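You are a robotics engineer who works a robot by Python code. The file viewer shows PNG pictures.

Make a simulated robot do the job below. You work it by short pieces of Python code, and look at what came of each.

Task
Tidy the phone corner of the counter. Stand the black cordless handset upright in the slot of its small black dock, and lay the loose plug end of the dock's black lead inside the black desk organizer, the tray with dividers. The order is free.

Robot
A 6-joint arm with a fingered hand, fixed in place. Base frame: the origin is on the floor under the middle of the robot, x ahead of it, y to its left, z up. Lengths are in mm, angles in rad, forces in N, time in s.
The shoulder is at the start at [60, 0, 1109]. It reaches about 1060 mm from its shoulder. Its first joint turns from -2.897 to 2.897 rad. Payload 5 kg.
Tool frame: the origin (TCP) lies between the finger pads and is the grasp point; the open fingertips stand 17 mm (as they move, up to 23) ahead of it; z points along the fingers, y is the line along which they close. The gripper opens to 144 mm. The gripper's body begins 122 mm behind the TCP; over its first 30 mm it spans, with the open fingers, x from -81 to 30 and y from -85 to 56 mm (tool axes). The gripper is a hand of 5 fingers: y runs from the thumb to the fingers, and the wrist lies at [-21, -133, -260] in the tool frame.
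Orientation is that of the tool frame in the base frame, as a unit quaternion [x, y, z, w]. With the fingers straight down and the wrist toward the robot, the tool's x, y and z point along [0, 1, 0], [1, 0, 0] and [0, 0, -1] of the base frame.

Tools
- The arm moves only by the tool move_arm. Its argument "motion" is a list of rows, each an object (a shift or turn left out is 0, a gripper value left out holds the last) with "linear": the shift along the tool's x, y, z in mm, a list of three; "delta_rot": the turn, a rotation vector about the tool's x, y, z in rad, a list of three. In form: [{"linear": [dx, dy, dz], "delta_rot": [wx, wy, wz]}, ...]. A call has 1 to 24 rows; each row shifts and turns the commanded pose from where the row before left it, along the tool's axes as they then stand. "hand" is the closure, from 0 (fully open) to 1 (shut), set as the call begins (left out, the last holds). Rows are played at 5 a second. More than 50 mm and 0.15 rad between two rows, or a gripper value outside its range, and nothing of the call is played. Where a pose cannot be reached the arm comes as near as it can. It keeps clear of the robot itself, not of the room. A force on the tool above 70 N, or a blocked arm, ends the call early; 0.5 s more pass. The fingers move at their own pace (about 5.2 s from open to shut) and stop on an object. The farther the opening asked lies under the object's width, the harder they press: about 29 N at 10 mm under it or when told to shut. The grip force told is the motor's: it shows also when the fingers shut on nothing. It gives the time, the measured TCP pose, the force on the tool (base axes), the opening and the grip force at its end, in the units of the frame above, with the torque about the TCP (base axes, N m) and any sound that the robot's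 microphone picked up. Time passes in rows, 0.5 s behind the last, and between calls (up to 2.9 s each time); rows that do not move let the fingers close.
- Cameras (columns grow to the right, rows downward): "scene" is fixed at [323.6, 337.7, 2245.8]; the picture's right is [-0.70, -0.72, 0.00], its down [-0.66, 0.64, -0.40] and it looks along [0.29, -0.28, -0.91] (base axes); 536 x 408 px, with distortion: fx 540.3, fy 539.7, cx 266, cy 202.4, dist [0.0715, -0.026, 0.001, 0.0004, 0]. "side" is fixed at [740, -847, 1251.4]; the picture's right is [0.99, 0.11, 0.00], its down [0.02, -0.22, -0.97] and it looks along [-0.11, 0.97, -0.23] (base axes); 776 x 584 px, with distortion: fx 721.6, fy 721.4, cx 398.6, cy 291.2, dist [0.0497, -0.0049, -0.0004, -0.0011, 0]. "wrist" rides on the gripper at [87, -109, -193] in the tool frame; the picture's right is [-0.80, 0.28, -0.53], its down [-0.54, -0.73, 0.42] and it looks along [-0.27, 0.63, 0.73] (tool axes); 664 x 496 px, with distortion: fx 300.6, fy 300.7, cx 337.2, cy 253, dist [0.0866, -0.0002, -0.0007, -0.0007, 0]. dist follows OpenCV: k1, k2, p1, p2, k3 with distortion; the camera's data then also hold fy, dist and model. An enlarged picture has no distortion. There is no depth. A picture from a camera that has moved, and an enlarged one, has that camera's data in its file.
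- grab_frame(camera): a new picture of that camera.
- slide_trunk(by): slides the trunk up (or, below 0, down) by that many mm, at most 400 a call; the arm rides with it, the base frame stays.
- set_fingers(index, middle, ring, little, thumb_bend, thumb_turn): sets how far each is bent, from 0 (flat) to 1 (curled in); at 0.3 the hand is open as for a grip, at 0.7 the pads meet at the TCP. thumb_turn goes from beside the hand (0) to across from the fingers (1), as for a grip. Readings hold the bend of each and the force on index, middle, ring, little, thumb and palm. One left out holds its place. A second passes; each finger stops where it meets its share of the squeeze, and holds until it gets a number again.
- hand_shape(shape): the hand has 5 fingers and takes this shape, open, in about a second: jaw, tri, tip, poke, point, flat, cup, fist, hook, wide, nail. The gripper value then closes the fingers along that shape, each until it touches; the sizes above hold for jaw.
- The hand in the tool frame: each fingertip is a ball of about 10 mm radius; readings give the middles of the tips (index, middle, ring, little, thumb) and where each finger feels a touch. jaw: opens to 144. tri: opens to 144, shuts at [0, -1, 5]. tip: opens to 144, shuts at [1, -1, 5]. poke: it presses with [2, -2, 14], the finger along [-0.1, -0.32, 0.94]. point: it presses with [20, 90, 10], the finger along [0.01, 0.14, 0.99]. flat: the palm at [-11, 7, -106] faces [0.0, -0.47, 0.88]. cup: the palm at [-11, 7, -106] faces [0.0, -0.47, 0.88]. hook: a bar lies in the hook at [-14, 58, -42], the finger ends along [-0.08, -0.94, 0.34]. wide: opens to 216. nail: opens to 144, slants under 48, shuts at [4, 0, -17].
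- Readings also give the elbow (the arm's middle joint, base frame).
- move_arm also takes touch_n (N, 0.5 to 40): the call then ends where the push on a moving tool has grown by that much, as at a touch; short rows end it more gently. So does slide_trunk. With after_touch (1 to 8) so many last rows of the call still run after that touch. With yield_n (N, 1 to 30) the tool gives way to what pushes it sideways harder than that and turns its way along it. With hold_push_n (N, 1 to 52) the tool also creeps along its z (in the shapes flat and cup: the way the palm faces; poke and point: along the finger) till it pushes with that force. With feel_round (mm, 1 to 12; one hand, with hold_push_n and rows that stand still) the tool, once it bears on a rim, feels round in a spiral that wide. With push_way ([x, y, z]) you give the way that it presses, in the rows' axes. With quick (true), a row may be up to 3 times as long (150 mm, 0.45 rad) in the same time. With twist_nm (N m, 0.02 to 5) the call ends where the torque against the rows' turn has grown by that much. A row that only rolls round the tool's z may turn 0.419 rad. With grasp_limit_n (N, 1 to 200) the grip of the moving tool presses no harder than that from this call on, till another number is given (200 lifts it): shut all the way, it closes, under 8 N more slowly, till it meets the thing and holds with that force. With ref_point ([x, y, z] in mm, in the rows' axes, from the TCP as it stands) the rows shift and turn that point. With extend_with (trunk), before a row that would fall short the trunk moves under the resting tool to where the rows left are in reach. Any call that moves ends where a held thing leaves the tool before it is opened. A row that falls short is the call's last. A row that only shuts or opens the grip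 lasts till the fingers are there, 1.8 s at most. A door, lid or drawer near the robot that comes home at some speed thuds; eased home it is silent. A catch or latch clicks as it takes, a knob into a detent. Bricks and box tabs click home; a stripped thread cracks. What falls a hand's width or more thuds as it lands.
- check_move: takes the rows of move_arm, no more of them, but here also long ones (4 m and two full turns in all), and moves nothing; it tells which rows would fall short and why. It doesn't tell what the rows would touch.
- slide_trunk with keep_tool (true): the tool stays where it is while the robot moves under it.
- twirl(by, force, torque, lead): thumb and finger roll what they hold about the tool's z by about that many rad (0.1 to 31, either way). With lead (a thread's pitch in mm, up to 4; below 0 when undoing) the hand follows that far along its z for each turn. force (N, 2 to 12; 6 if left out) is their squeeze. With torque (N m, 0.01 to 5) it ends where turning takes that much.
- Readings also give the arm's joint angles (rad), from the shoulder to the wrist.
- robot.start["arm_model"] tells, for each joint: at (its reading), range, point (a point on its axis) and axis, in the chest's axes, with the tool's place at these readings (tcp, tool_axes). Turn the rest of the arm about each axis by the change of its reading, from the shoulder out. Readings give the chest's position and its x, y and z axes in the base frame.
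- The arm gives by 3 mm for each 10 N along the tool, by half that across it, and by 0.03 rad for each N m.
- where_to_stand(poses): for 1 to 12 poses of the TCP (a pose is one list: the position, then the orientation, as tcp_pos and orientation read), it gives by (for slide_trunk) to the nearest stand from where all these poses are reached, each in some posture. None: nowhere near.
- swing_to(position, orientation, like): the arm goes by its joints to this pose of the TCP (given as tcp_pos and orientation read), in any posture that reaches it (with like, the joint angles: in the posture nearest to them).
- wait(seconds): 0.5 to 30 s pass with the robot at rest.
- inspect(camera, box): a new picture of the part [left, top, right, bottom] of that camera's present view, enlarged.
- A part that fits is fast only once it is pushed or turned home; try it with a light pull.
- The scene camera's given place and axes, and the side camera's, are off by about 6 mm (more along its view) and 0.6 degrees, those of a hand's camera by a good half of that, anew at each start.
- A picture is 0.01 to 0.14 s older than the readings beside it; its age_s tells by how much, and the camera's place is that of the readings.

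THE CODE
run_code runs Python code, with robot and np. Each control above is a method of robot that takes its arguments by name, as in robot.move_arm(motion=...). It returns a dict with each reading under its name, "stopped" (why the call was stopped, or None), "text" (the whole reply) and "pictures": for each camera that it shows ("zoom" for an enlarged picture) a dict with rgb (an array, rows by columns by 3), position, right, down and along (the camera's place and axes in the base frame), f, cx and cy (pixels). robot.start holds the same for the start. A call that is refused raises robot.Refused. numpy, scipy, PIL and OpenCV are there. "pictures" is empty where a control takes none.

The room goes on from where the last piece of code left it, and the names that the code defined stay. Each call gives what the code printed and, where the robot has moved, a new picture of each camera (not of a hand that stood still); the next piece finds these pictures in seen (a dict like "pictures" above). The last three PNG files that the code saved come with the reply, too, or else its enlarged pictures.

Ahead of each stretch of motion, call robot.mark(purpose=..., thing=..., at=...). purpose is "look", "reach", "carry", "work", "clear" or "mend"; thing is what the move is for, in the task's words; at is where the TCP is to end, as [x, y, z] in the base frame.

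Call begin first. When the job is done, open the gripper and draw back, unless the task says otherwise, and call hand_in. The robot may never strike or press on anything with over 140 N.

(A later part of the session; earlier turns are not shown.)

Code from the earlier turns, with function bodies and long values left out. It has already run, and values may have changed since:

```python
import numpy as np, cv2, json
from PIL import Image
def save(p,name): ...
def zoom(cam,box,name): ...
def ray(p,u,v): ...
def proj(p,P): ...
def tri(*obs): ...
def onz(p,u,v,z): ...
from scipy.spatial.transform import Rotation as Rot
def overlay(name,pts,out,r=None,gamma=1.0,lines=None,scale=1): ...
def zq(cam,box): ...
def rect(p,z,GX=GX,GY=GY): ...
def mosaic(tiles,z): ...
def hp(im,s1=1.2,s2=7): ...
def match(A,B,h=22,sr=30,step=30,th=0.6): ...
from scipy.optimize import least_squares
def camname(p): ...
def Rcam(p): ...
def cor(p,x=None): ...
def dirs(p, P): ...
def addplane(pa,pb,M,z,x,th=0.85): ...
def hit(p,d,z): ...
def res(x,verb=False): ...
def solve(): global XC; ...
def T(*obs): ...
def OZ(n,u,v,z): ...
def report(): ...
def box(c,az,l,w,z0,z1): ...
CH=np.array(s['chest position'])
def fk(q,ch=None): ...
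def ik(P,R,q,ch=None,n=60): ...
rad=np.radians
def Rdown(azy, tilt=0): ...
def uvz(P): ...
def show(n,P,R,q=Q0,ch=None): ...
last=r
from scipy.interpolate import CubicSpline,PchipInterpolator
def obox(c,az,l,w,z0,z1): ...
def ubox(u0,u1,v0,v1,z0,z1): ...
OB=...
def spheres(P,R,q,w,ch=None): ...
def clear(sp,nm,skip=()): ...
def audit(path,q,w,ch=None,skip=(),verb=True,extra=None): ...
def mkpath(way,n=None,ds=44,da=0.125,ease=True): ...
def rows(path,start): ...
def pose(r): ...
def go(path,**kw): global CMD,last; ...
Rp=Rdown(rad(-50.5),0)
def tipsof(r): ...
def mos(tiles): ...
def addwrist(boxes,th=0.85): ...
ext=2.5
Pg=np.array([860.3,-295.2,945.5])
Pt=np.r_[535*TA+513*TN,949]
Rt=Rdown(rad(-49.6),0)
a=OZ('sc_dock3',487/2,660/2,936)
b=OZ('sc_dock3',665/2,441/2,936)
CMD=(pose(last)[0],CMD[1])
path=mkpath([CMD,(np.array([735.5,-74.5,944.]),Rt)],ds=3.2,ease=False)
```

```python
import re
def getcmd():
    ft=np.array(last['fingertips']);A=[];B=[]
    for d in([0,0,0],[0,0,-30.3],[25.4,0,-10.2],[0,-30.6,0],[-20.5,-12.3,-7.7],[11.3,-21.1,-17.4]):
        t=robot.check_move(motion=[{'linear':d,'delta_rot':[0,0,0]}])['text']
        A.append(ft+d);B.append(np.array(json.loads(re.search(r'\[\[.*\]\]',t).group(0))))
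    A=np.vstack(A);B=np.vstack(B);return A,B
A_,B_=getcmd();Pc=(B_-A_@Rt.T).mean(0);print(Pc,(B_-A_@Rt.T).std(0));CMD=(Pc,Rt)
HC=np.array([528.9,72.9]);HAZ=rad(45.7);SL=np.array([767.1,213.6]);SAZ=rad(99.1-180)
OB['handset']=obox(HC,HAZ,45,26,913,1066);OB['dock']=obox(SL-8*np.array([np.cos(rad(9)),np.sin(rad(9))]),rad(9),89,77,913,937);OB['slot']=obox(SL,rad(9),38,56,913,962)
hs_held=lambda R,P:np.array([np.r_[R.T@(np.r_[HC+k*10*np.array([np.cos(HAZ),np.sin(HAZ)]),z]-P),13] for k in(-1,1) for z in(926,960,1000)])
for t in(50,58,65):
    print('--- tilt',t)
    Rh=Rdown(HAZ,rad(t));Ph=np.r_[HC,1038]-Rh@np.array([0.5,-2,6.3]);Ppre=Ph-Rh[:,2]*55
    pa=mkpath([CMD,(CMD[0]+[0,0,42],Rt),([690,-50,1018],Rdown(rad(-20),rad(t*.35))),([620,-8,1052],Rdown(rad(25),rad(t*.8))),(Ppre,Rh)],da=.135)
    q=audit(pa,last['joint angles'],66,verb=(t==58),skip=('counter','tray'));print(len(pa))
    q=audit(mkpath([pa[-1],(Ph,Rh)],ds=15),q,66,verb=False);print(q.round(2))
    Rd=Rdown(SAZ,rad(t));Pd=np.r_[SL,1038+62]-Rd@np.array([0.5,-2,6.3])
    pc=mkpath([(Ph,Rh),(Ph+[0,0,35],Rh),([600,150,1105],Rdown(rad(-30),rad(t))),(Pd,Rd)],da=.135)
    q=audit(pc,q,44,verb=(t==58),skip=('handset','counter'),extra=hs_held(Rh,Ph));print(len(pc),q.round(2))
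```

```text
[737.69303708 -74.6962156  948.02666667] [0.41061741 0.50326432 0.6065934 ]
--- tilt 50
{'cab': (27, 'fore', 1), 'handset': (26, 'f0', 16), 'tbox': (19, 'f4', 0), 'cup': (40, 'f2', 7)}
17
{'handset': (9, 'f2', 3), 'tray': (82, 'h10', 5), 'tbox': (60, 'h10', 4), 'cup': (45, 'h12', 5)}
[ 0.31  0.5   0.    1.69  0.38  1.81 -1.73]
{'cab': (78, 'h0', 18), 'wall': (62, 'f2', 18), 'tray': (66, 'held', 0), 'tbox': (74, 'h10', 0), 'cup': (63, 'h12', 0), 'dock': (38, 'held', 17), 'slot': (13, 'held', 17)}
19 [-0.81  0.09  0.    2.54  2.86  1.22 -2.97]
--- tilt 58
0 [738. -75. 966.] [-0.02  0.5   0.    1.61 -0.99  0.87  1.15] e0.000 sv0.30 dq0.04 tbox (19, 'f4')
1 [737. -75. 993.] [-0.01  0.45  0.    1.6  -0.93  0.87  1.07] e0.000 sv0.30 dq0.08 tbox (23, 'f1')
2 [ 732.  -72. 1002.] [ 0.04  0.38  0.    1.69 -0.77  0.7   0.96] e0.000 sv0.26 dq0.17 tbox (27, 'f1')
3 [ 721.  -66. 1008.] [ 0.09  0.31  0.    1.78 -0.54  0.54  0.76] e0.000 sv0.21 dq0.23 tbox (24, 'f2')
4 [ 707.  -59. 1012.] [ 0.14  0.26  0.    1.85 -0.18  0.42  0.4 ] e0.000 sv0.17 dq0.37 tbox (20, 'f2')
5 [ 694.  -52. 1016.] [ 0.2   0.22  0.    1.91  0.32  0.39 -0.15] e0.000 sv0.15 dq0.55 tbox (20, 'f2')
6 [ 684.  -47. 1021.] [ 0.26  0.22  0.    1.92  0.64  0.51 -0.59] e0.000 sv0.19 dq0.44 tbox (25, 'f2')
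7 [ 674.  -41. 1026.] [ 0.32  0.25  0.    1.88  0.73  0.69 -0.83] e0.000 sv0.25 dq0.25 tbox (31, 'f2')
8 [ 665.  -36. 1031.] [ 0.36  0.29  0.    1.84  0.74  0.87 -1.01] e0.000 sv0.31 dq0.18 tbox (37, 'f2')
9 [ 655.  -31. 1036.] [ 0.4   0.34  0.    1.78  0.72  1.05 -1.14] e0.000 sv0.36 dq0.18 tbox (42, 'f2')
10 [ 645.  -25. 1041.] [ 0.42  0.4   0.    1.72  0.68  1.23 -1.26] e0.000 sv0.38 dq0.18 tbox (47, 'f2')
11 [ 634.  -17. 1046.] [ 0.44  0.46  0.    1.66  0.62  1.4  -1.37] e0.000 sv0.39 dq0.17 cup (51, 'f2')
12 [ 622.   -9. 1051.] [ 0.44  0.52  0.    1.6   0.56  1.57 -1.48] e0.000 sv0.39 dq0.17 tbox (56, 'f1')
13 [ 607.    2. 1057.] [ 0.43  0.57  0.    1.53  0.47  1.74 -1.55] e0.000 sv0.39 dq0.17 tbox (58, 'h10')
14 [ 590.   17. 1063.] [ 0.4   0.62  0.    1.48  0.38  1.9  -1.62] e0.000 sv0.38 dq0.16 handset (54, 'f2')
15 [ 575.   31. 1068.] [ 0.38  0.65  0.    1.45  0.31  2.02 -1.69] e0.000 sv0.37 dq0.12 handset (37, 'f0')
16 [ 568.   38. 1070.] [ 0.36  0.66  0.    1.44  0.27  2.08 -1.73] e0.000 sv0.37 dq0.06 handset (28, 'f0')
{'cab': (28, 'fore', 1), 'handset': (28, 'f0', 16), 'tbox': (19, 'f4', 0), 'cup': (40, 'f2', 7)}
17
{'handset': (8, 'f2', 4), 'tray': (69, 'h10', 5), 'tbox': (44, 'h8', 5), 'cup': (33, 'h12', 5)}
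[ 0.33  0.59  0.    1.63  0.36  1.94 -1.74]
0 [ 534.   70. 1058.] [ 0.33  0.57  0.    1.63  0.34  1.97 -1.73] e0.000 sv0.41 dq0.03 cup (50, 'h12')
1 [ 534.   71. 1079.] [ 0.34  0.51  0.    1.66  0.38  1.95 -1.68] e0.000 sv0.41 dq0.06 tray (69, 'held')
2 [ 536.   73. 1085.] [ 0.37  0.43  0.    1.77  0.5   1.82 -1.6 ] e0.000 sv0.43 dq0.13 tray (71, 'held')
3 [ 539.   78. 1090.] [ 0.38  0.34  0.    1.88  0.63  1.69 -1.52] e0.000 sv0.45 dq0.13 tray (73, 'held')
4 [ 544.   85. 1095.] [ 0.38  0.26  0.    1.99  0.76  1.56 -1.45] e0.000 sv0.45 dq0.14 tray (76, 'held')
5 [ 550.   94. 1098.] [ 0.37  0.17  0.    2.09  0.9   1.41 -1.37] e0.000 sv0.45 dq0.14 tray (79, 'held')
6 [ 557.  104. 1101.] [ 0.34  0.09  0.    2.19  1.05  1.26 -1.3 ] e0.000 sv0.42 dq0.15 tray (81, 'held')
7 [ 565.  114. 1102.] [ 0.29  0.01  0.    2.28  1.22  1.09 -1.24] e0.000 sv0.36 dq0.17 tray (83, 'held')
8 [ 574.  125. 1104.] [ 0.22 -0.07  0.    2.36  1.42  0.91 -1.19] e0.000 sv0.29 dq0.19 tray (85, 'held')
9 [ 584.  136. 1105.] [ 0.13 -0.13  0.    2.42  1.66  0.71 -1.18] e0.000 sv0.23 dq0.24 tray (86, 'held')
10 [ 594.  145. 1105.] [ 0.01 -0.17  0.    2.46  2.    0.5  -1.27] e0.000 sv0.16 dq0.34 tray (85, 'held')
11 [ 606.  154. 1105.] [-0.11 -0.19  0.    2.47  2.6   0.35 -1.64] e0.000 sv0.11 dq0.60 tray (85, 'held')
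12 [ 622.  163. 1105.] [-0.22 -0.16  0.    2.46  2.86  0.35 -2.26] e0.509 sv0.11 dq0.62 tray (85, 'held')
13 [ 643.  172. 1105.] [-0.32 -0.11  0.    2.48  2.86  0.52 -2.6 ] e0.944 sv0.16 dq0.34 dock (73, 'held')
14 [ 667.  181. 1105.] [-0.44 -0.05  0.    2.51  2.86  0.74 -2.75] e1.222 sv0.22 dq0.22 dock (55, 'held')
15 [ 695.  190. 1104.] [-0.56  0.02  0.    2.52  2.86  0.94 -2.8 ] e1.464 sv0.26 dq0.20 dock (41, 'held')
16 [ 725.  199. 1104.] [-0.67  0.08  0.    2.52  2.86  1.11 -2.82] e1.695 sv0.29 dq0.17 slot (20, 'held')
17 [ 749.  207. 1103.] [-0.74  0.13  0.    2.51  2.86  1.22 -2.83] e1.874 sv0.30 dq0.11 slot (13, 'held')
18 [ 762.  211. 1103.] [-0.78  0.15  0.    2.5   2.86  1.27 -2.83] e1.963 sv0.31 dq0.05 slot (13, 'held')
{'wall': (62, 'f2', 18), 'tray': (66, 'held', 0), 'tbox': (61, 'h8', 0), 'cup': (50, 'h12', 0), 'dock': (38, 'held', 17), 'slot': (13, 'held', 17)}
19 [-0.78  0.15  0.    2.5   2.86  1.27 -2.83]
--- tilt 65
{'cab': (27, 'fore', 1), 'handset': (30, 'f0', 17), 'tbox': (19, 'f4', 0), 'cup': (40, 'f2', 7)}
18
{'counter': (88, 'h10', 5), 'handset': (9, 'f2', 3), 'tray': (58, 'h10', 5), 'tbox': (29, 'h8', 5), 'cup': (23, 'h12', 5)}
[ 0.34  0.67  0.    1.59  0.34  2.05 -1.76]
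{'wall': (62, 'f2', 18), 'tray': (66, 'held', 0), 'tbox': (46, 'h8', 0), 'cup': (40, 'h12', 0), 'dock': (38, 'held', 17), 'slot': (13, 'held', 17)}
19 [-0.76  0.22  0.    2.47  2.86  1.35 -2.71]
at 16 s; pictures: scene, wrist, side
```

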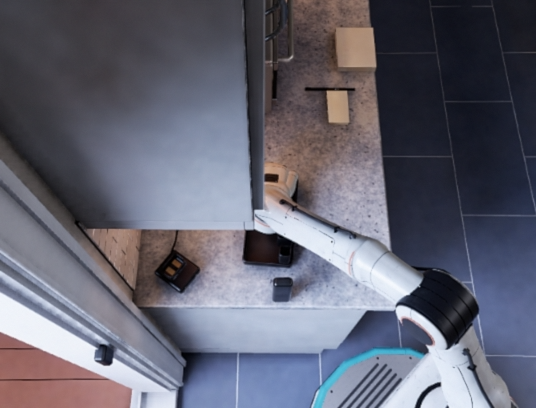

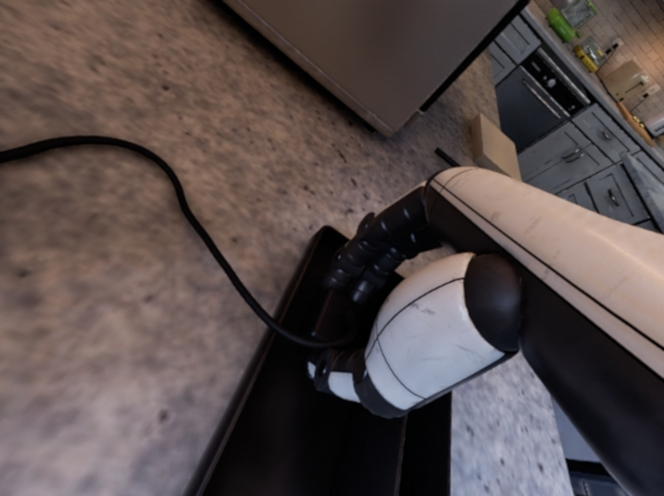

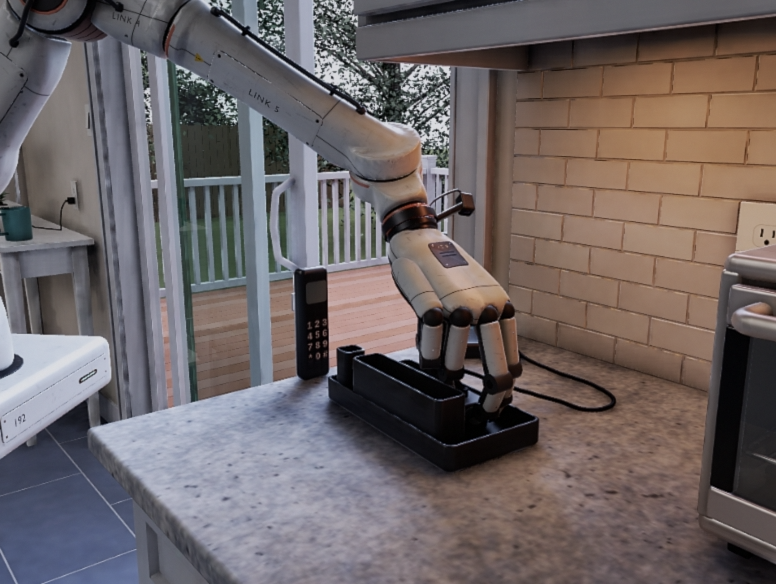

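```python
def carrypath(t,tm,Ph,Rh,Pd,n=22):
    out=[];f=PchipInterpolator([0,.12,.3,.6,1],np.array([Ph,Ph+[0,0,30],[545,95,1092],[625,165,1103],Pd]))
    w=np.ones(n);w[[0,-1]]=.5;w[[1,-2]]=.85
    for k in np.cumsum(w)/w.sum():
        a=np.clip((k-.08)/.92,0,1);a=.6*a+.4*(3*a*a-2*a**3)
        out.append((f(min(k,1)),Rdown(HAZ+(SAZ-HAZ)*a,rad(t-(t-tm)*np.sin(np.pi*a**1.15)**1.5))))
    return out
for t,tm,dz in[(45,25,0),(50,25,0),(50,20,0),(50,50,-250),(55,55,-300)]:
    print('--- tilt',t,tm,dz);ch=CH+[0,0,dz]
    Rh=Rdown(HAZ,rad(t));Ph=np.r_[HC,1036]-Rh@np.array([0.5,-2,6.3])
    q=ik(Ph,Rh,[0.31,0.5,0.,1.69,0.38,1.81,-1.73],ch)[0]
    Rd=Rdown(SAZ,rad(t));Pd=np.r_[SL,1036+62]-Rd@np.array([0.5,-2,6.3])
    pc=carrypath(t,tm,Ph,Rh,Pd)+[(Pd-[0,0,38],Rd)]
    q=audit(pc,q,44,ch=ch,verb=(t==50 and tm!=20),skip=('handset','counter'),extra=hs_held(Rh,Ph));print(len(pc),q.round(2),max(np.linalg.norm(r['delta_rot']) for r in rows(pc,(Ph,Rh))))
```

```text
--- tilt 45 25 0
{'cab': (62, 'wr', 12), 'wall': (59, 'h0', 21), 'tray': (66, 'held', 0), 'tbox': (71, 'h10', 0), 'cup': (58, 'h12', 0), 'dock': (0, 'held', 22), 'slot': (-25, 'held', 22)}
23 [-0.57  0.49  0.    1.6  -1.47  1.2   2.56] 0.1444453426040452
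--- tilt 50 25 0
0 [ 534.   71. 1047.] [ 0.31  0.5   0.    1.68  0.38  1.82 -1.72] e0.000 sv0.42 dq0.01 cup (50, 'h12')
1 [ 534.   71. 1058.] [ 0.31  0.48  0.    1.68  0.37  1.84 -1.71] e0.000 sv0.42 dq0.02 cup (61, 'h12')
2 [ 534.   71. 1069.] [ 0.32  0.44  0.    1.71  0.4   1.81 -1.67] e0.000 sv0.42 dq0.04 tray (67, 'held')
3 [ 535.   73. 1076.] [ 0.34  0.37  0.    1.78  0.47  1.72 -1.61] e0.000 sv0.43 dq0.09 tray (67, 'held')
4 [ 537.   79. 1083.] [ 0.33  0.29  0.    1.86  0.56  1.6  -1.53] e0.000 sv0.44 dq0.12 tray (68, 'held')
5 [ 541.   88. 1089.] [ 0.32  0.19  0.    1.95  0.65  1.45 -1.43] e0.000 sv0.44 dq0.15 tray (68, 'held')
6 [ 546.   96. 1092.] [ 0.29  0.09  0.    2.03  0.73  1.27 -1.31] e0.000 sv0.43 dq0.18 tray (67, 'held')
7 [ 553.  106. 1095.] [ 0.23 -0.01  0.    2.11  0.79  1.07 -1.14] e0.000 sv0.37 dq0.21 tray (65, 'held')
8 [ 564.  118. 1098.] [ 0.14 -0.08  0.    2.15  0.79  0.84 -0.91] e0.000 sv0.29 dq0.23 tray (64, 'held')
9 [ 578.  131. 1100.] [ 0.02 -0.13  0.    2.16  0.67  0.62 -0.56] e0.000 sv0.22 dq0.35 tray (64, 'held')
10 [ 593.  144. 1101.] [-0.09 -0.14  0.    2.15  0.35  0.47 -0.03] e0.000 sv0.16 dq0.52 tray (66, 'held')
11 [ 609.  155. 1103.] [-0.2  -0.11  0.    2.11 -0.13  0.44  0.58] e0.000 sv0.15 dq0.62 cab (65, 'h3')
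12 [ 624.  164. 1103.] [-0.28 -0.07  0.    2.07 -0.52  0.49  1.07] e0.000 sv0.18 dq0.49 cab (62, 'wr')
13 [ 639.  172. 1103.] [-0.34 -0.03  0.    2.04 -0.78  0.57  1.42] e0.000 sv0.20 dq0.35 cab (64, 'wr')
14 [ 654.  179. 1103.] [-0.39  0.01  0.    2.01 -0.97  0.64  1.72] e0.000 sv0.22 dq0.29 cab (71, 'wr')
15 [ 670.  186. 1103.] [-0.43  0.05  0.    1.99 -1.13  0.7   1.99] e0.000 sv0.24 dq0.27 dock (75, 'held')
16 [ 686.  192. 1103.] [-0.47  0.11  0.    1.96 -1.28  0.78  2.23] e0.000 sv0.26 dq0.24 dock (57, 'held')
17 [ 703.  198. 1103.] [-0.51  0.17  0.    1.91 -1.39  0.87  2.42] e0.000 sv0.29 dq0.19 dock (44, 'held')
18 [ 720.  203. 1103.] [-0.54  0.24  0.    1.85 -1.47  0.98  2.55] e0.000 sv0.31 dq0.13 slot (28, 'held')
19 [ 738.  207. 1102.] [-0.57  0.32  0.    1.77 -1.52  1.08  2.62] e0.000 sv0.33 dq0.10 slot (15, 'held')
20 [ 753.  210. 1102.] [-0.58  0.39  0.    1.69 -1.54  1.16  2.64] e0.000 sv0.34 dq0.08 slot (13, 'held')
21 [ 762.  211. 1102.] [-0.58  0.43  0.    1.63 -1.54  1.21  2.63] e0.000 sv0.34 dq0.06 slot (13, 'held')
22 [ 762.  211. 1064.] [-0.58  0.48  0.    1.66 -1.57  1.17  2.73] e0.000 sv0.34 dq0.10 slot (-25, 'held')
{'cab': (62, 'wr', 12), 'wall': (62, 'f2', 21), 'tray': (64, 'held', 8), 'tbox': (64, 'h10', 0), 'cup': (50, 'h12', 0), 'dock': (0, 'held', 22), 'slot': (-25, 'held', 22)}
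23 [-0.58  0.48  0.    1.66 -1.57  1.17  2.73] 0.14950255482766842
--- tilt 50 20 0
{'cab': (55, 'wr', 12), 'wall': (62, 'f2', 21), 'tray': (61, 'held', 8), 'tbox': (64, 'h10', 0), 'cup': (50, 'h12', 0), 'dock': (0, 'held', 22), 'slot': (-25, 'held', 22)}
23 [-0.58  0.48  0.    1.66 -1.57  1.17  2.73] 0.15545150401330957
--- tilt 50 50 -250
0 [ 534.   71. 1047.] [ 0.31  0.32  0.    1.3   0.15  2.31 -1.54] e0.000 sv0.33 dq0.02 cup (50, 'h12')
1 [ 534.   71. 1058.] [ 0.31  0.33  0.    1.27  0.14  2.33 -1.53] e0.000 sv0.32 dq0.03 cup (61, 'h12')
2 [ 534.   71. 1069.] [ 0.32  0.29  0.    1.29  0.18  2.29 -1.46] e0.000 sv0.33 dq0.06 tray (67, 'held')
3 [ 535.   73. 1076.] [ 0.34  0.24  0.    1.35  0.25  2.19 -1.36] e0.000 sv0.35 dq0.10 tray (70, 'held')
4 [ 537.   79. 1083.] [ 0.34  0.17  0.    1.41  0.33  2.06 -1.24] e0.000 sv0.37 dq0.12 tray (74, 'held')
5 [ 541.   88. 1089.] [ 0.34  0.1   0.    1.49  0.41  1.92 -1.11] e0.000 sv0.38 dq0.14 tray (78, 'held')
6 [ 546.   96. 1092.] [ 0.33  0.02  0.    1.57  0.48  1.77 -0.97] e0.000 sv0.40 dq0.15 tray (82, 'held')
7 [ 553.  106. 1095.] [ 0.31 -0.06  0.    1.65  0.54  1.6  -0.82] e0.000 sv0.40 dq0.17 tray (84, 'held')
8 [ 564.  118. 1098.] [ 0.26 -0.13  0.    1.71  0.59  1.42 -0.65] e0.000 sv0.40 dq0.19 tray (86, 'held')
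9 [ 578.  131. 1100.] [ 0.2  -0.19  0.    1.77  0.6   1.22 -0.44] e0.000 sv0.38 dq0.21 tray (86, 'held')
10 [ 593.  144. 1101.] [ 0.11 -0.24  0.    1.8   0.55  1.01 -0.19] e0.000 sv0.32 dq0.25 tray (86, 'held')
11 [ 609.  155. 1103.] [ 0.01 -0.27  0.    1.83  0.42  0.82  0.12] e0.000 sv0.26 dq0.31 tray (86, 'held')
12 [ 624.  164. 1103.] [-0.1  -0.27  0.    1.83  0.17  0.69  0.52] e0.000 sv0.21 dq0.40 cab (85, 'h0')
13 [ 639.  172. 1103.] [-0.21 -0.26  0.    1.82 -0.2   0.64  0.98] e0.000 sv0.19 dq0.46 dock (76, 'held')
14 [ 654.  179. 1103.] [-0.31 -0.22  0.    1.79 -0.57  0.69  1.39] e0.000 sv0.21 dq0.41 dock (63, 'held')
15 [ 670.  186. 1103.] [-0.4  -0.16  0.    1.73 -0.86  0.82  1.67] e0.000 sv0.26 dq0.29 dock (53, 'held')
16 [ 686.  192. 1103.] [-0.46 -0.08  0.    1.65 -1.05  0.97  1.83] e0.000 sv0.30 dq0.19 dock (44, 'held')
17 [ 703.  198. 1103.] [-0.51  0.01  0.    1.56 -1.19  1.12  1.92] e0.000 sv0.32 dq0.15 slot (35, 'held')
18 [ 720.  203. 1103.] [-0.55  0.11  0.    1.44 -1.28  1.26  1.96] e0.000 sv0.32 dq0.14 slot (22, 'held')
19 [ 738.  207. 1102.] [-0.57  0.21  0.    1.32 -1.36  1.4   1.97] e0.000 sv0.30 dq0.13 slot (14, 'held')
20 [ 753.  210. 1102.] [-0.58  0.3   0.    1.2  -1.41  1.5   1.96] e0.000 sv0.28 dq0.12 slot (13, 'held')
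21 [ 762.  211. 1102.] [-0.58  0.35  0.    1.13 -1.43  1.55  1.94] e0.000 sv0.26 dq0.07 slot (13, 'held')
22 [ 762.  211. 1064.] [-0.58  0.34  0.    1.24 -1.43  1.48  2.05] e0.000 sv0.29 dq0.12 slot (-25, 'held')
{'cab': (78, 'h0', 21), 'wall': (62, 'f2', 21), 'tray': (66, 'held', 0), 'tbox': (64, 'h10', 0), 'cup': (50, 'h12', 0), 'dock': (0, 'held', 22), 'slot': (-25, 'held', 22)}
23 [-0.58  0.34  0.    1.24 -1.43  1.48  2.05] 0.1390795872872795
--- tilt 55 55 -300
{'wall': (62, 'f2', 21), 'tray': (66, 'held', 0), 'tbox': (56, 'h8', 0), 'cup': (43, 'h12', 0), 'dock': (0, 'held', 22), 'slot': (-25, 'held', 22)}
23 [-0.59  0.31  0.    1.2  -1.47  1.48  2.07] 0.13908592056710845
at 16 s; pictures: none, as the robot has not moved
```

```python
t=50
Rh=Rdown(HAZ,rad(t));GP=np.array([0.5,-2.2,7.3]);Ph=np.r_[HC,1034]-Rh@GP;Ppre=Ph-Rh[:,2]*55
pa=mkpath([CMD,(CMD[0]+[0,0,20],Rt),(CMD[0]+[0,0,40],Rt),([692,-48,1018],Rdown(rad(-20),rad(t*.28))),([620,-8,1052],Rdown(rad(25),rad(t*.76))),(Ppre,Rh)],ds=24,da=.12)
q=audit(pa,last['joint angles'],70,verb=False,skip=('counter','tray'));print(len(pa))
Rd=Rdown(SAZ,rad(t));Pd=np.r_[SL,1034+62]-Rd@GP
c1=robot.check_move(motion=rows(pa,CMD))['text'];print(c1)
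c2=robot.check_move(motion=rows(pa[2::3]+[(Ph,Rh)]+carrypath(t,22,Ph,Rh,Pd)[1::2]+[(Pd-[0,0,38],Rd)],CMD))['text'];print(c2)
if c1.startswith('every row') and c2.startswith('every row'):
    robot.mark(purpose='clear',thing='plug end of the lead',at=(CMD[0]+[0,0,40]).round().tolist())
    r=go([CMD],hand=0.51)
    if r['gripper_width']>55:
        robot.mark(purpose='reach',thing='cordless handset',at=Ph.round().tolist())
        r=go(pa)
```

```text
{'cab': (31, 'fore', 2), 'handset': (26, 'f0', 18), 'tbox': (14, 'h9', 0), 'cup': (39, 'f2', 7)}
19
every row is in reach
fingertips at the last pose, as now bent (base frame): [[575.0, 70.0, 1080.0], [587.0, 59.0, 1061.0], [627.0, -30.0, 1107.0], [638.0, -42.0, 1098.0], [538.0, 19.0, 1070.0]]
every row is in reach
fingertips at the last pose, as now bent (base frame): [[779.0, 185.0, 1069.0], [763.0, 182.0, 1050.0], [668.0, 202.0, 1096.0], [652.0, 201.0, 1087.0], [760.0, 245.0, 1060.0]]
time_s: 17.9
tcp_pos: [737.4, -74.6, 947.5]
orientation: [0.939, 0.345, -0.001, -0.002]
force: [0.0, 0.4, 0.6]
mean force: [0.0, -0.12, -0.02]
torque: [0.02, 0.0, 0.02]
gripper_width: 70.2
grip_force: 0.1
shape: tri
bend: [0.5, 0.5, 0.95, 0.96, 0.51, 1.0]
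finger forces: [0.1, 0.3, 0.0, 0.1, 0.1, 0.0]
fingertips: [[13.3, 44.0, 6.8], [-11.7, 46.0, 6.5], [-34.6, -9.7, -79.1], [-52.1, -11.7, -88.2], [-0.7, -47.1, 3.7]]
joint angles: [-0.021, 0.513, 0.0, 1.627, -0.997, 0.84, 1.194]
elbow: [269.2, 3.8, 1399.7]
joints allow a turn about the tool's z of: [1.396, -0.524]
trunk travel left (down, up): [-518.0, 72.0]
chest position: [2.1, -1.0, 1107.2]
chest axes: [[1.0, 0.0, -0.0014], [0.0, 1.0, -0.0003], [0.0014, 0.0003, 1.0]]
err pos [-0.3  0.1 -0.5] rot [ 0.0031  0.0033 -0.0009]
time_s: 22.8
tcp_pos: [565.7, 39.8, 1072.9]
orientation: [0.341, 0.839, 0.16, -0.392]
force: [0.0, 0.4, 0.0]
torque: [0.0, 0.0, -0.02]
gripper_width: 69.8
grip_force: 0.1
shape: tri
bend: [0.5, 0.5, 0.95, 0.96, 0.51, 1.0]
finger forces: [0.0, 0.0, 0.0, 0.0, 0.0, 0.0]
fingertips: [[13.3, 44.0, 6.8], [-11.8, 45.3, 6.0], [-34.6, -9.7, -79.1], [-51.2, -11.6, -88.2], [-0.1, -46.1, 3.9]]
joint angles: [0.349, 0.56, 0.0, 1.513, 0.298, 1.944, -1.716]
elbow: [268.5, -78.3, 1386.7]
joints allow a turn about the tool's z of: [2.443, -0.698]
trunk travel left (down, up): [-518.0, 72.0]
chest position: [1.9, -1.4, 1107.2]
chest axes: [[1.0, 0.0, -0.0013], [0.0, 1.0, 0.0], [0.0013, 0.0, 1.0]]
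err pos [ 0.9 -1.1 -0.8] rot [0.0022 0.0006 0.0006]
at 23 s; pictures: scene, wrist, side
```

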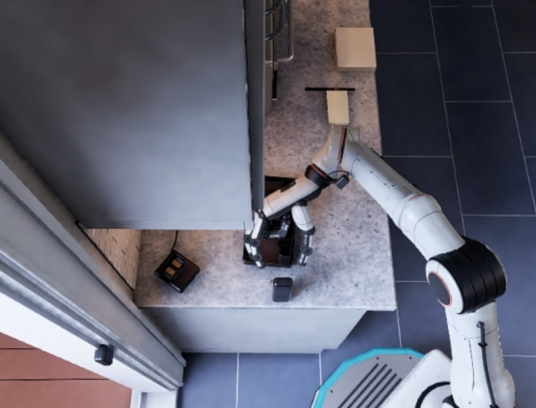

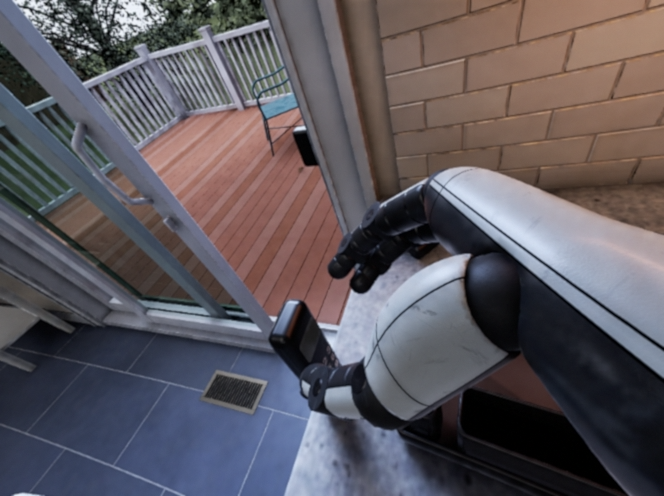

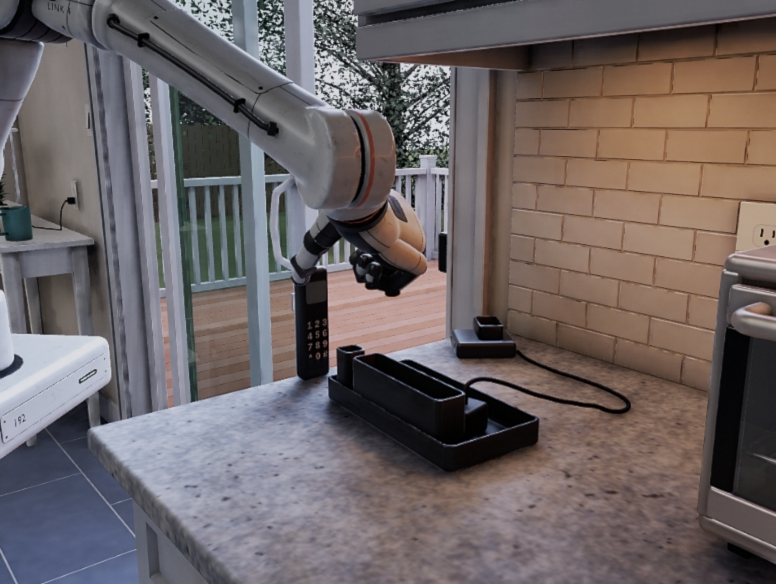

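```python
def balls(r):
    P,R=pose(r);ft=np.array(r['fingertips'])
    return np.array([P+R@(ft[0]+ext*np.array([0,-.7,.7])),P+R@(ft[1]+ext*np.array([0,-.75,.66])),P+R@(ft[4]+ext*np.array([0,.2,.98]))])
zoom('scene',[235,230,335,306],'sc_h2');zoom('wrist',[245,245,405,425],'w_h2');zoom('side',[280,235,400,325],'si_h2')
b2=balls(last);L=box(HC,HAZ,45,26,913,1066)
overlay(cor('sc_h2'),b2,'a.png',9.5,.7,L,scale=2);overlay(cor('w_h2'),b2,'b.png',9.5,.7,L,scale=1.5);overlay(cor('si_h2'),b2,'c.png',9.5,.7,L)
```

```text
sc_h2 (408, 536, 3) {'position': array([ 323.6,  337.7, 2245.8]), 'right': array([-0.6972, -0.7168,  0.    ]), 'down': array([-0.6556,  0.6377, -0.4043]), 'along': array([ 0.2898, -0.2819, -0.9146]), 'f': 2900.0, 'cx': 166.3, 'cy': -147.3, 'age_s': 0.073}
w_h2 (498, 664, 3) {'position': array([ 554.7, -104. , 1263.7]), 'right': array([ 0.8569, -0.4414, -0.2663]), 'down': array([-0.4898, -0.5355, -0.688 ]), 'along': array([ 0.1611,  0.7201, -0.6749]), 'f': 852.5, 'cx': 365.7, 'cy': 22.6, 'age_s': 0.03}
si_h2 (584, 776, 3) {'position': array([ 740. , -847. , 1251.4]), 'right': array([0.994 , 0.1096, 0.    ]), 'down': array([ 0.0248, -0.2249, -0.9741]), 'along': array([-0.1068,  0.9682, -0.2262]), 'f': 4674.7, 'cx': 767.0, 'cy': 364.2, 'age_s': 0.089}
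at 23 s; pictures: a.png, b.png, c.png
```

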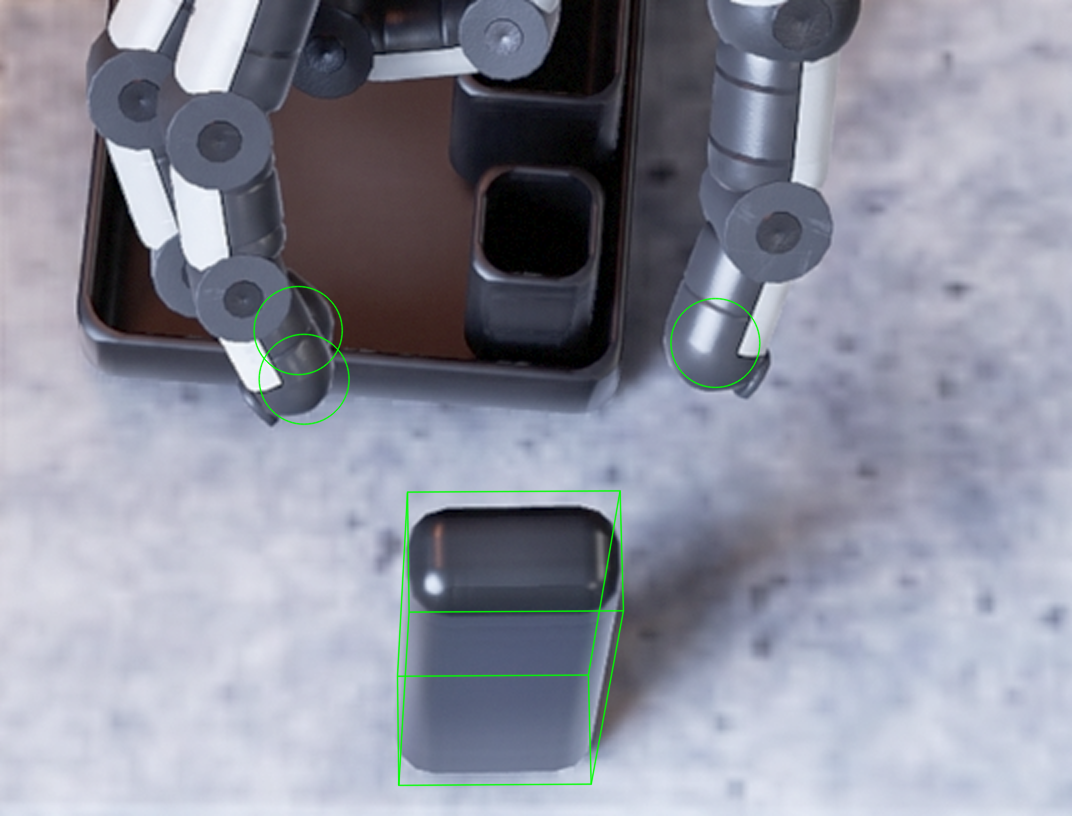

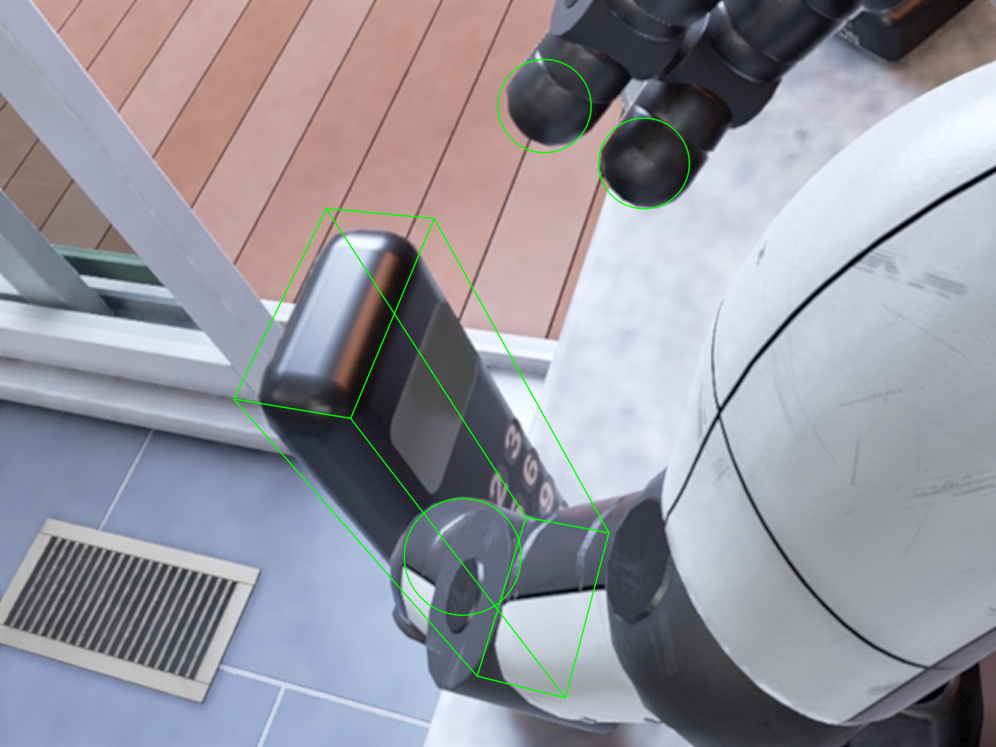

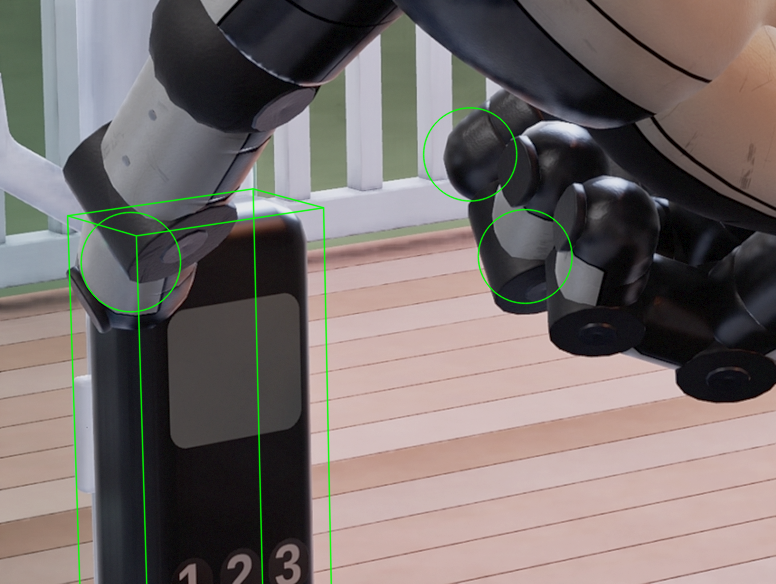

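```python
from scipy.ndimage import map_coordinates
from scipy.spatial import ConvexHull
def corners(C,R,dims):
    w,th,h,r=dims
    return C+np.array([[i*(w/2-r),j*(th/2-r),k*(h/2-r)] for i in(-1,1) for j in(-1,1) for k in(-1,1)])@R.T
def sil(p,C,R,dims):
    cs=corners(C,R,dims);pts=[];a=np.linspace(0,2*np.pi,48,endpoint=False)
    for c in cs:
        d=c-p['position'];d/=np.linalg.norm(d);e1=np.cross(d,p['down']);e1/=np.linalg.norm(e1);e2=np.cross(d,e1)
        pts.append(c+dims[3]*(np.outer(np.cos(a),e1)+np.outer(np.sin(a),e2)))
    uv=proj(p,np.vstack(pts));return uv[ConvexHull(uv).vertices]
def edges(p,poly,sr,mask=None,n=160,th=3):
    g=cv2.GaussianBlur(np.sqrt(np.asarray(p['rgb']).astype(np.float32)*255),(0,0),1.0).mean(2)
    c=np.r_[poly,poly[:1]];L=np.r_[0,np.cumsum(np.linalg.norm(np.diff(c,axis=0),axis=1))];out=[]
    f=lambda s:np.array([np.interp(s%L[-1],L,c[:,0]),np.interp(s%L[-1],L,c[:,1])])
    for s_ in np.linspace(0,L[-1],n,endpoint=False):
        q=f(s_);t_=f(s_+2)-f(s_-2);t_/=np.linalg.norm(t_);nn=np.array([t_[1],-t_[0]])
        if not(sr<q[0]<g.shape[1]-sr and sr<q[1]<g.shape[0]-sr) or (mask and not mask(*q)): continue
        k=np.arange(-sr,sr+.01,.25);pp=q+np.outer(k,nn);v=map_coordinates(g,[pp[:,1],pp[:,0]],order=3,prefilter=False);d=np.gradient(v,k)
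        i=d.argmax()
        if d[i]>th and 0<i<len(k)-1: out.append(pp[i])
    return np.array(out)
def sdist(poly,pts):
    e=np.roll(poly,-1,0)-poly;n=np.c_[e[:,1],-e[:,0]];n/=np.linalg.norm(n,axis=1)[:,None]
    return (pts@n.T-(poly*n).sum(1)).max(1)
def fitbox(views,model,x0,xs,srs=(4,2.5,1.5),prior=None):
    x=np.array(x0,float)
    for sr in srs:
        C,R,d=model(x,0);sc=[((C-p['position'])@p['along'])/p['f'] for p,m in views]
        E=[edges(p,sil(p,*model(x,i)),sr/sc[i],m) for i,(p,m) in enumerate(views)]
        def f(x): return np.concatenate([sdist(sil(p,*model(x,i)),E[i])*sc[i] for i,(p,m) in enumerate(views)]+([prior(x)] if prior else []))
        so=least_squares(f,x,loss='cauchy',f_scale=.25,x_scale=xs,diff_step=None);x=so.x
    print('n',[len(e) for e in E],'med res',np.median(np.abs(so.fun)).round(3))
    for i,(p,m) in enumerate(views):
        im=(255*(np.asarray(p['rgb'])/255.)**.7).astype(np.uint8).copy()
        cv2.polylines(im,[(sil(p,*model(x,i))*16).astype(np.int32)],True,(0,255,0),1,cv2.LINE_AA,4)
        for e in E[i]: cv2.circle(im,tuple(int(round(v)) for v in e),1,(255,0,0),-1)
        Image.fromarray(im).save('abc'[i]+'.png')
    return x
views=[(cor('sc_hand'),None),(cor('si_hand'),lambda u,v:not(u>395 and v>495)),(cor('w_h2'),lambda u,v:v<325 or (u<255 and v<365))]
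def m0(x,i):
    C=x[:3]+(x[8:11] if i==2 else 0);return C,Rot.from_euler('z',x[3]).as_matrix(),x[4:8]
xh=fitbox(views,m0,[*HC,989.5,HAZ,45,26,153,8,0,0,0],[1,1,1,.02,1,1,1,1,1,1,1],prior=lambda x:x[8:11]*.1)
print(xh.round(2),np.degrees(xh[3]))
```

```text
n [148, 147, 101] med res 0.11
[528.85  73.16 989.35   0.81  43.96  23.57 151.29   7.54  -1.75  -1.66   2.38] 46.44331182317821
at 23 s; pictures: a.png, b.png, c.png
```

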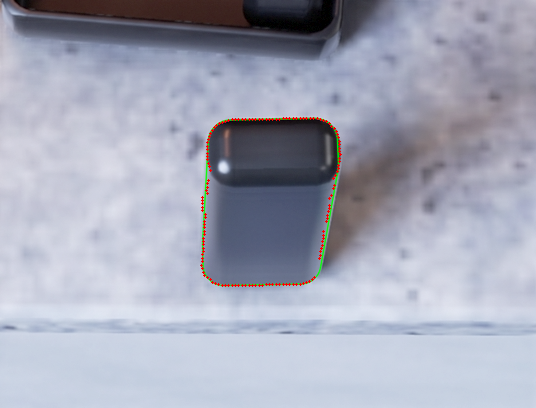

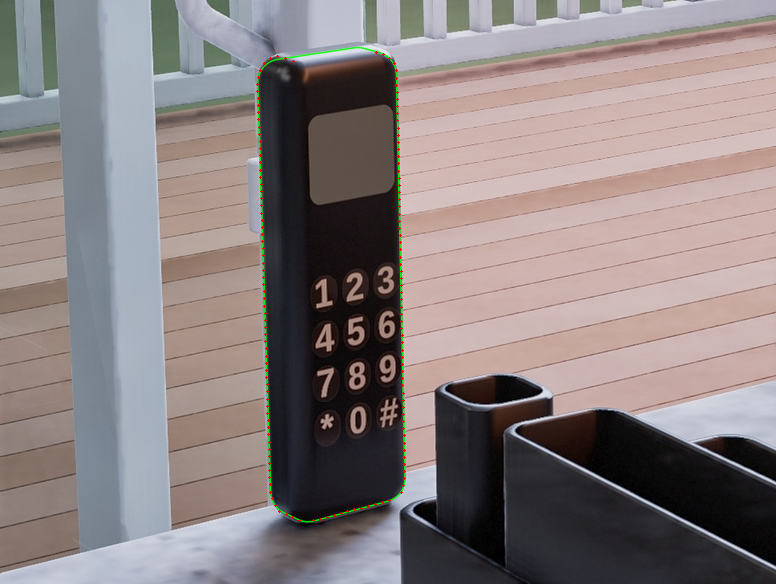

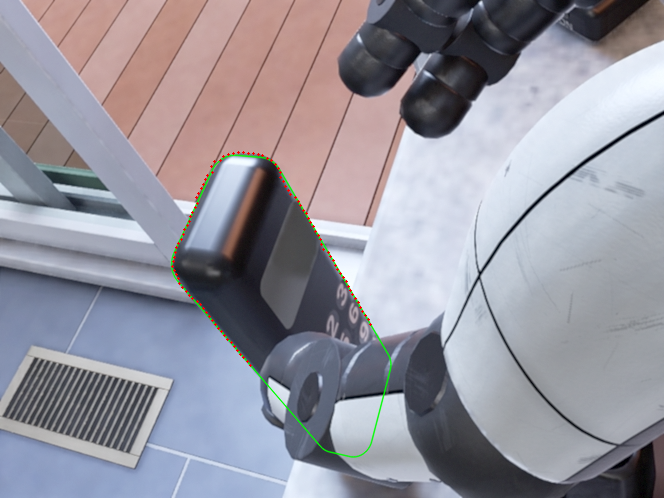

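```python
HD=xh[4:8].copy();HAZ=rad(46.4);HCr=np.array([527.0,72.2])
Rh=Rdown(HAZ,rad(t));GP=np.array([0.5,-1.5,7.3]);Ph=np.r_[HCr,1034]-Rh@GP
robot.mark(purpose='reach',thing='cordless handset',at=Ph.round().tolist())
r=go(mkpath([CMD,(Ph,Rh)],ds=16))
zoom('scene',[245,245,325,305],'sc_h3');overlay(cor('sc_h3'),balls(last),'a.png',9.5,.7,None,scale=2)
```

```text
time_s: 24.4
tcp_pos: [532.4, 69.7, 1037.6]
orientation: [0.337, 0.841, 0.158, -0.393]
force: [0.8, -0.3, -0.2]
torque: [-0.01, 0.0, 0.0]
gripper_width: 69.8
grip_force: 0.1
shape: tri
bend: [0.5, 0.5, 0.95, 0.96, 0.51, 1.0]
finger forces: [0.0, 0.0, 0.0, 0.0, 0.1, 0.0]
fingertips: [[13.3, 44.0, 6.8], [-11.8, 45.3, 6.0], [-34.6, -9.7, -79.1], [-51.2, -11.6, -88.2], [-0.1, -46.1, 3.9]]
joint angles: [0.314, 0.506, 0.0, 1.693, 0.374, 1.819, -1.74]
elbow: [253.8, -64.9, 1397.3]
joints allow a turn about the tool's z of: [2.618, -0.873]
trunk travel left (down, up): [-518.0, 72.0]
chest position: [1.9, -1.3, 1107.2]
chest axes: [[1.0, 0.0, -0.0012], [0.0, 1.0, -0.0001], [0.0012, 0.0001, 1.0]]
err pos [ 0.1  0.5 -0.7] rot [ 0.002   0.0008 -0.0017]
sc_h3 (408, 536, 3) {'position': array([ 323.6,  337.7, 2245.8]), 'right': array([-0.6972, -0.7168,  0.    ]), 'down': array([-0.6556,  0.6377, -0.4043]), 'along': array([ 0.2898, -0.2819, -0.9146]), 'f': 3625.0, 'cx': 140.8, 'cy': -282.3, 'age_s': 0.12}
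at 24 s; pictures: scene, wrist, side, sc_h3.png, a.png
```

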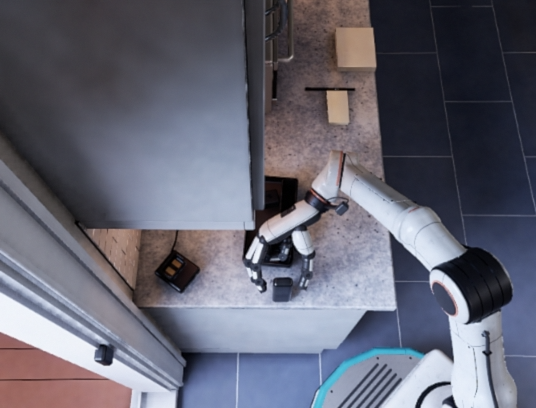

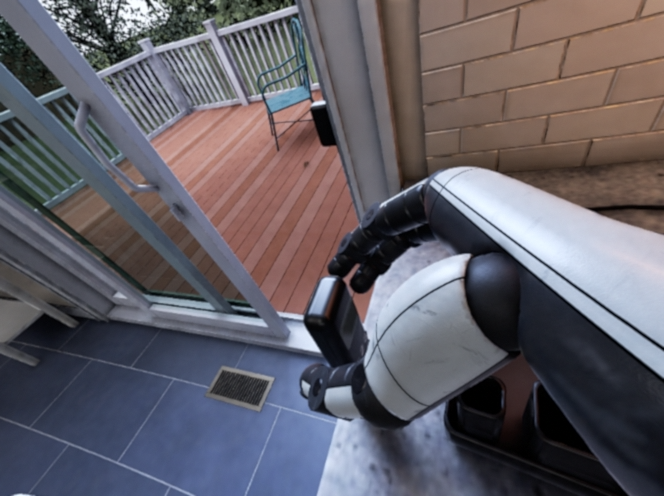

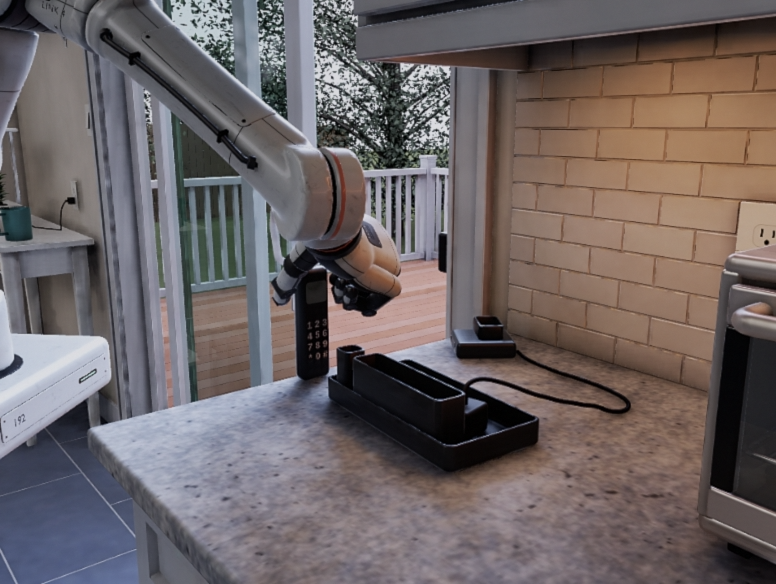

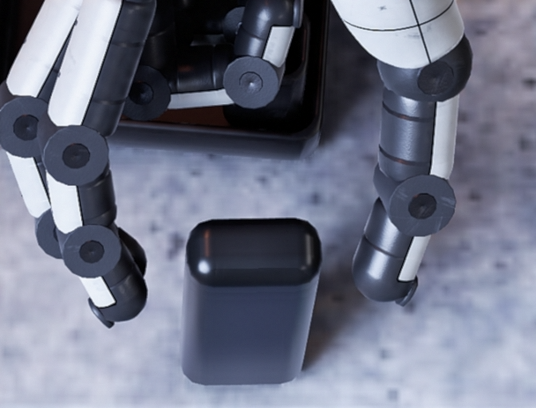

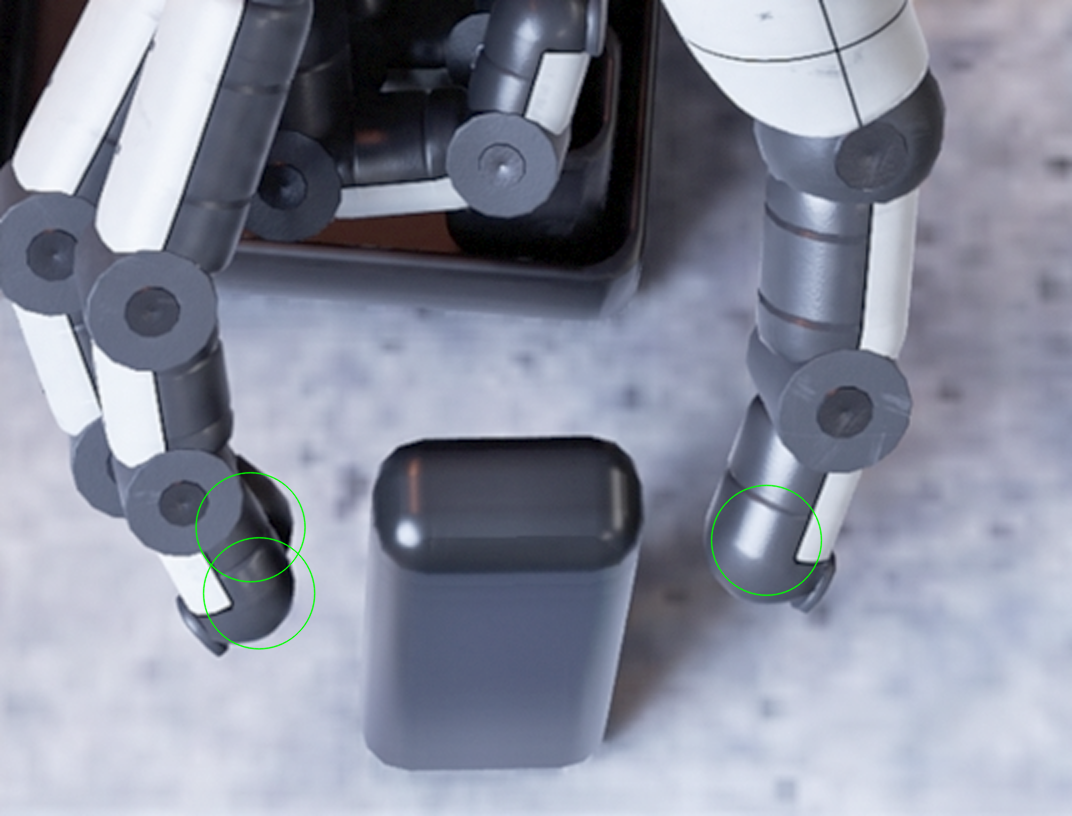

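```python
r=go([CMD],hand=0.85,grasp_limit_n=7.5)
zoom('scene',[245,245,325,305],'sc_h4');zoom('wrist',[245,245,405,425],'w_h4');zoom('side',[260,255,390,395],'si_h4')
```

```text
time_s: 25.9
tcp_pos: [532.1, 69.7, 1037.7]
orientation: [0.337, 0.841, 0.158, -0.393]
force: [-0.3, -0.1, 0.4]
mean force: [0.07, 0.09, 0.25]
torque: [0.01, 0.02, -0.01]
gripper_width: 40.8
grip_force: 7.8
shape: tri
bend: [0.59, 0.59, 0.99, 1.0, 0.58, 1.0]
finger forces: [4.0, 3.7, 0.0, 0.0, 7.6, 0.1]
fingertips: [[12.5, 29.8, 6.0], [-11.8, 30.0, 5.4], [-34.5, -9.8, -86.5], [-51.6, -9.7, -96.0], [-0.1, -32.6, 4.3]]
touch: [[13.0, 21.6, 6.3], [-11.8, 22.4, 4.8], -, -, [-0.6, -24.4, 3.7]]
joint angles: [0.316, 0.504, 0.0, 1.695, 0.374, 1.819, -1.742]
elbow: [253.8, -64.9, 1397.3]
joints allow a turn about the tool's z of: [2.618, -0.873]
trunk travel left (down, up): [-518.0, 72.0]
chest position: [1.9, -1.3, 1107.2]
chest axes: [[1.0, 0.0, -0.0012], [0.0, 1.0, -0.0001], [0.0012, 0.0001, 1.0]]
err pos [-0.2  0.5 -0.6] rot [ 0.002   0.0008 -0.0017]
sc_h4 (408, 536, 3) {'position': array([ 323.6,  337.7, 2245.8]), 'right': array([-0.6972, -0.7168,  0.    ]), 'down': array([-0.6556,  0.6377, -0.4043]), 'along': array([ 0.2898, -0.2819, -0.9146]), 'f': 3625.0, 'cx': 140.8, 'cy': -282.3, 'age_s': 0.086}
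w_h4 (498, 664, 3) {'position': array([ 523.5,  -70.9, 1229.2]), 'right': array([ 0.8605, -0.4324, -0.2693]), 'down': array([-0.486 , -0.5386, -0.6883]), 'along': array([ 0.1525,  0.7232, -0.6736]), 'f': 852.5, 'cx': 365.7, 'cy': 22.6, 'age_s': 0.044}
si_h4 (584, 776, 3) {'position': array([ 740. , -847. , 1251.4]), 'right': array([0.994 , 0.1096, 0.    ]), 'down': array([ 0.0248, -0.2249, -0.9741]), 'along': array([-0.1068,  0.9682, -0.2262]), 'f': 3010.2, 'cx': 694.2, 'cy': 150.8, 'age_s': 0.102}
at 26 s; pictures: scene, wrist, side, sc_h4.png, w_h4.png, si_h4.png
```

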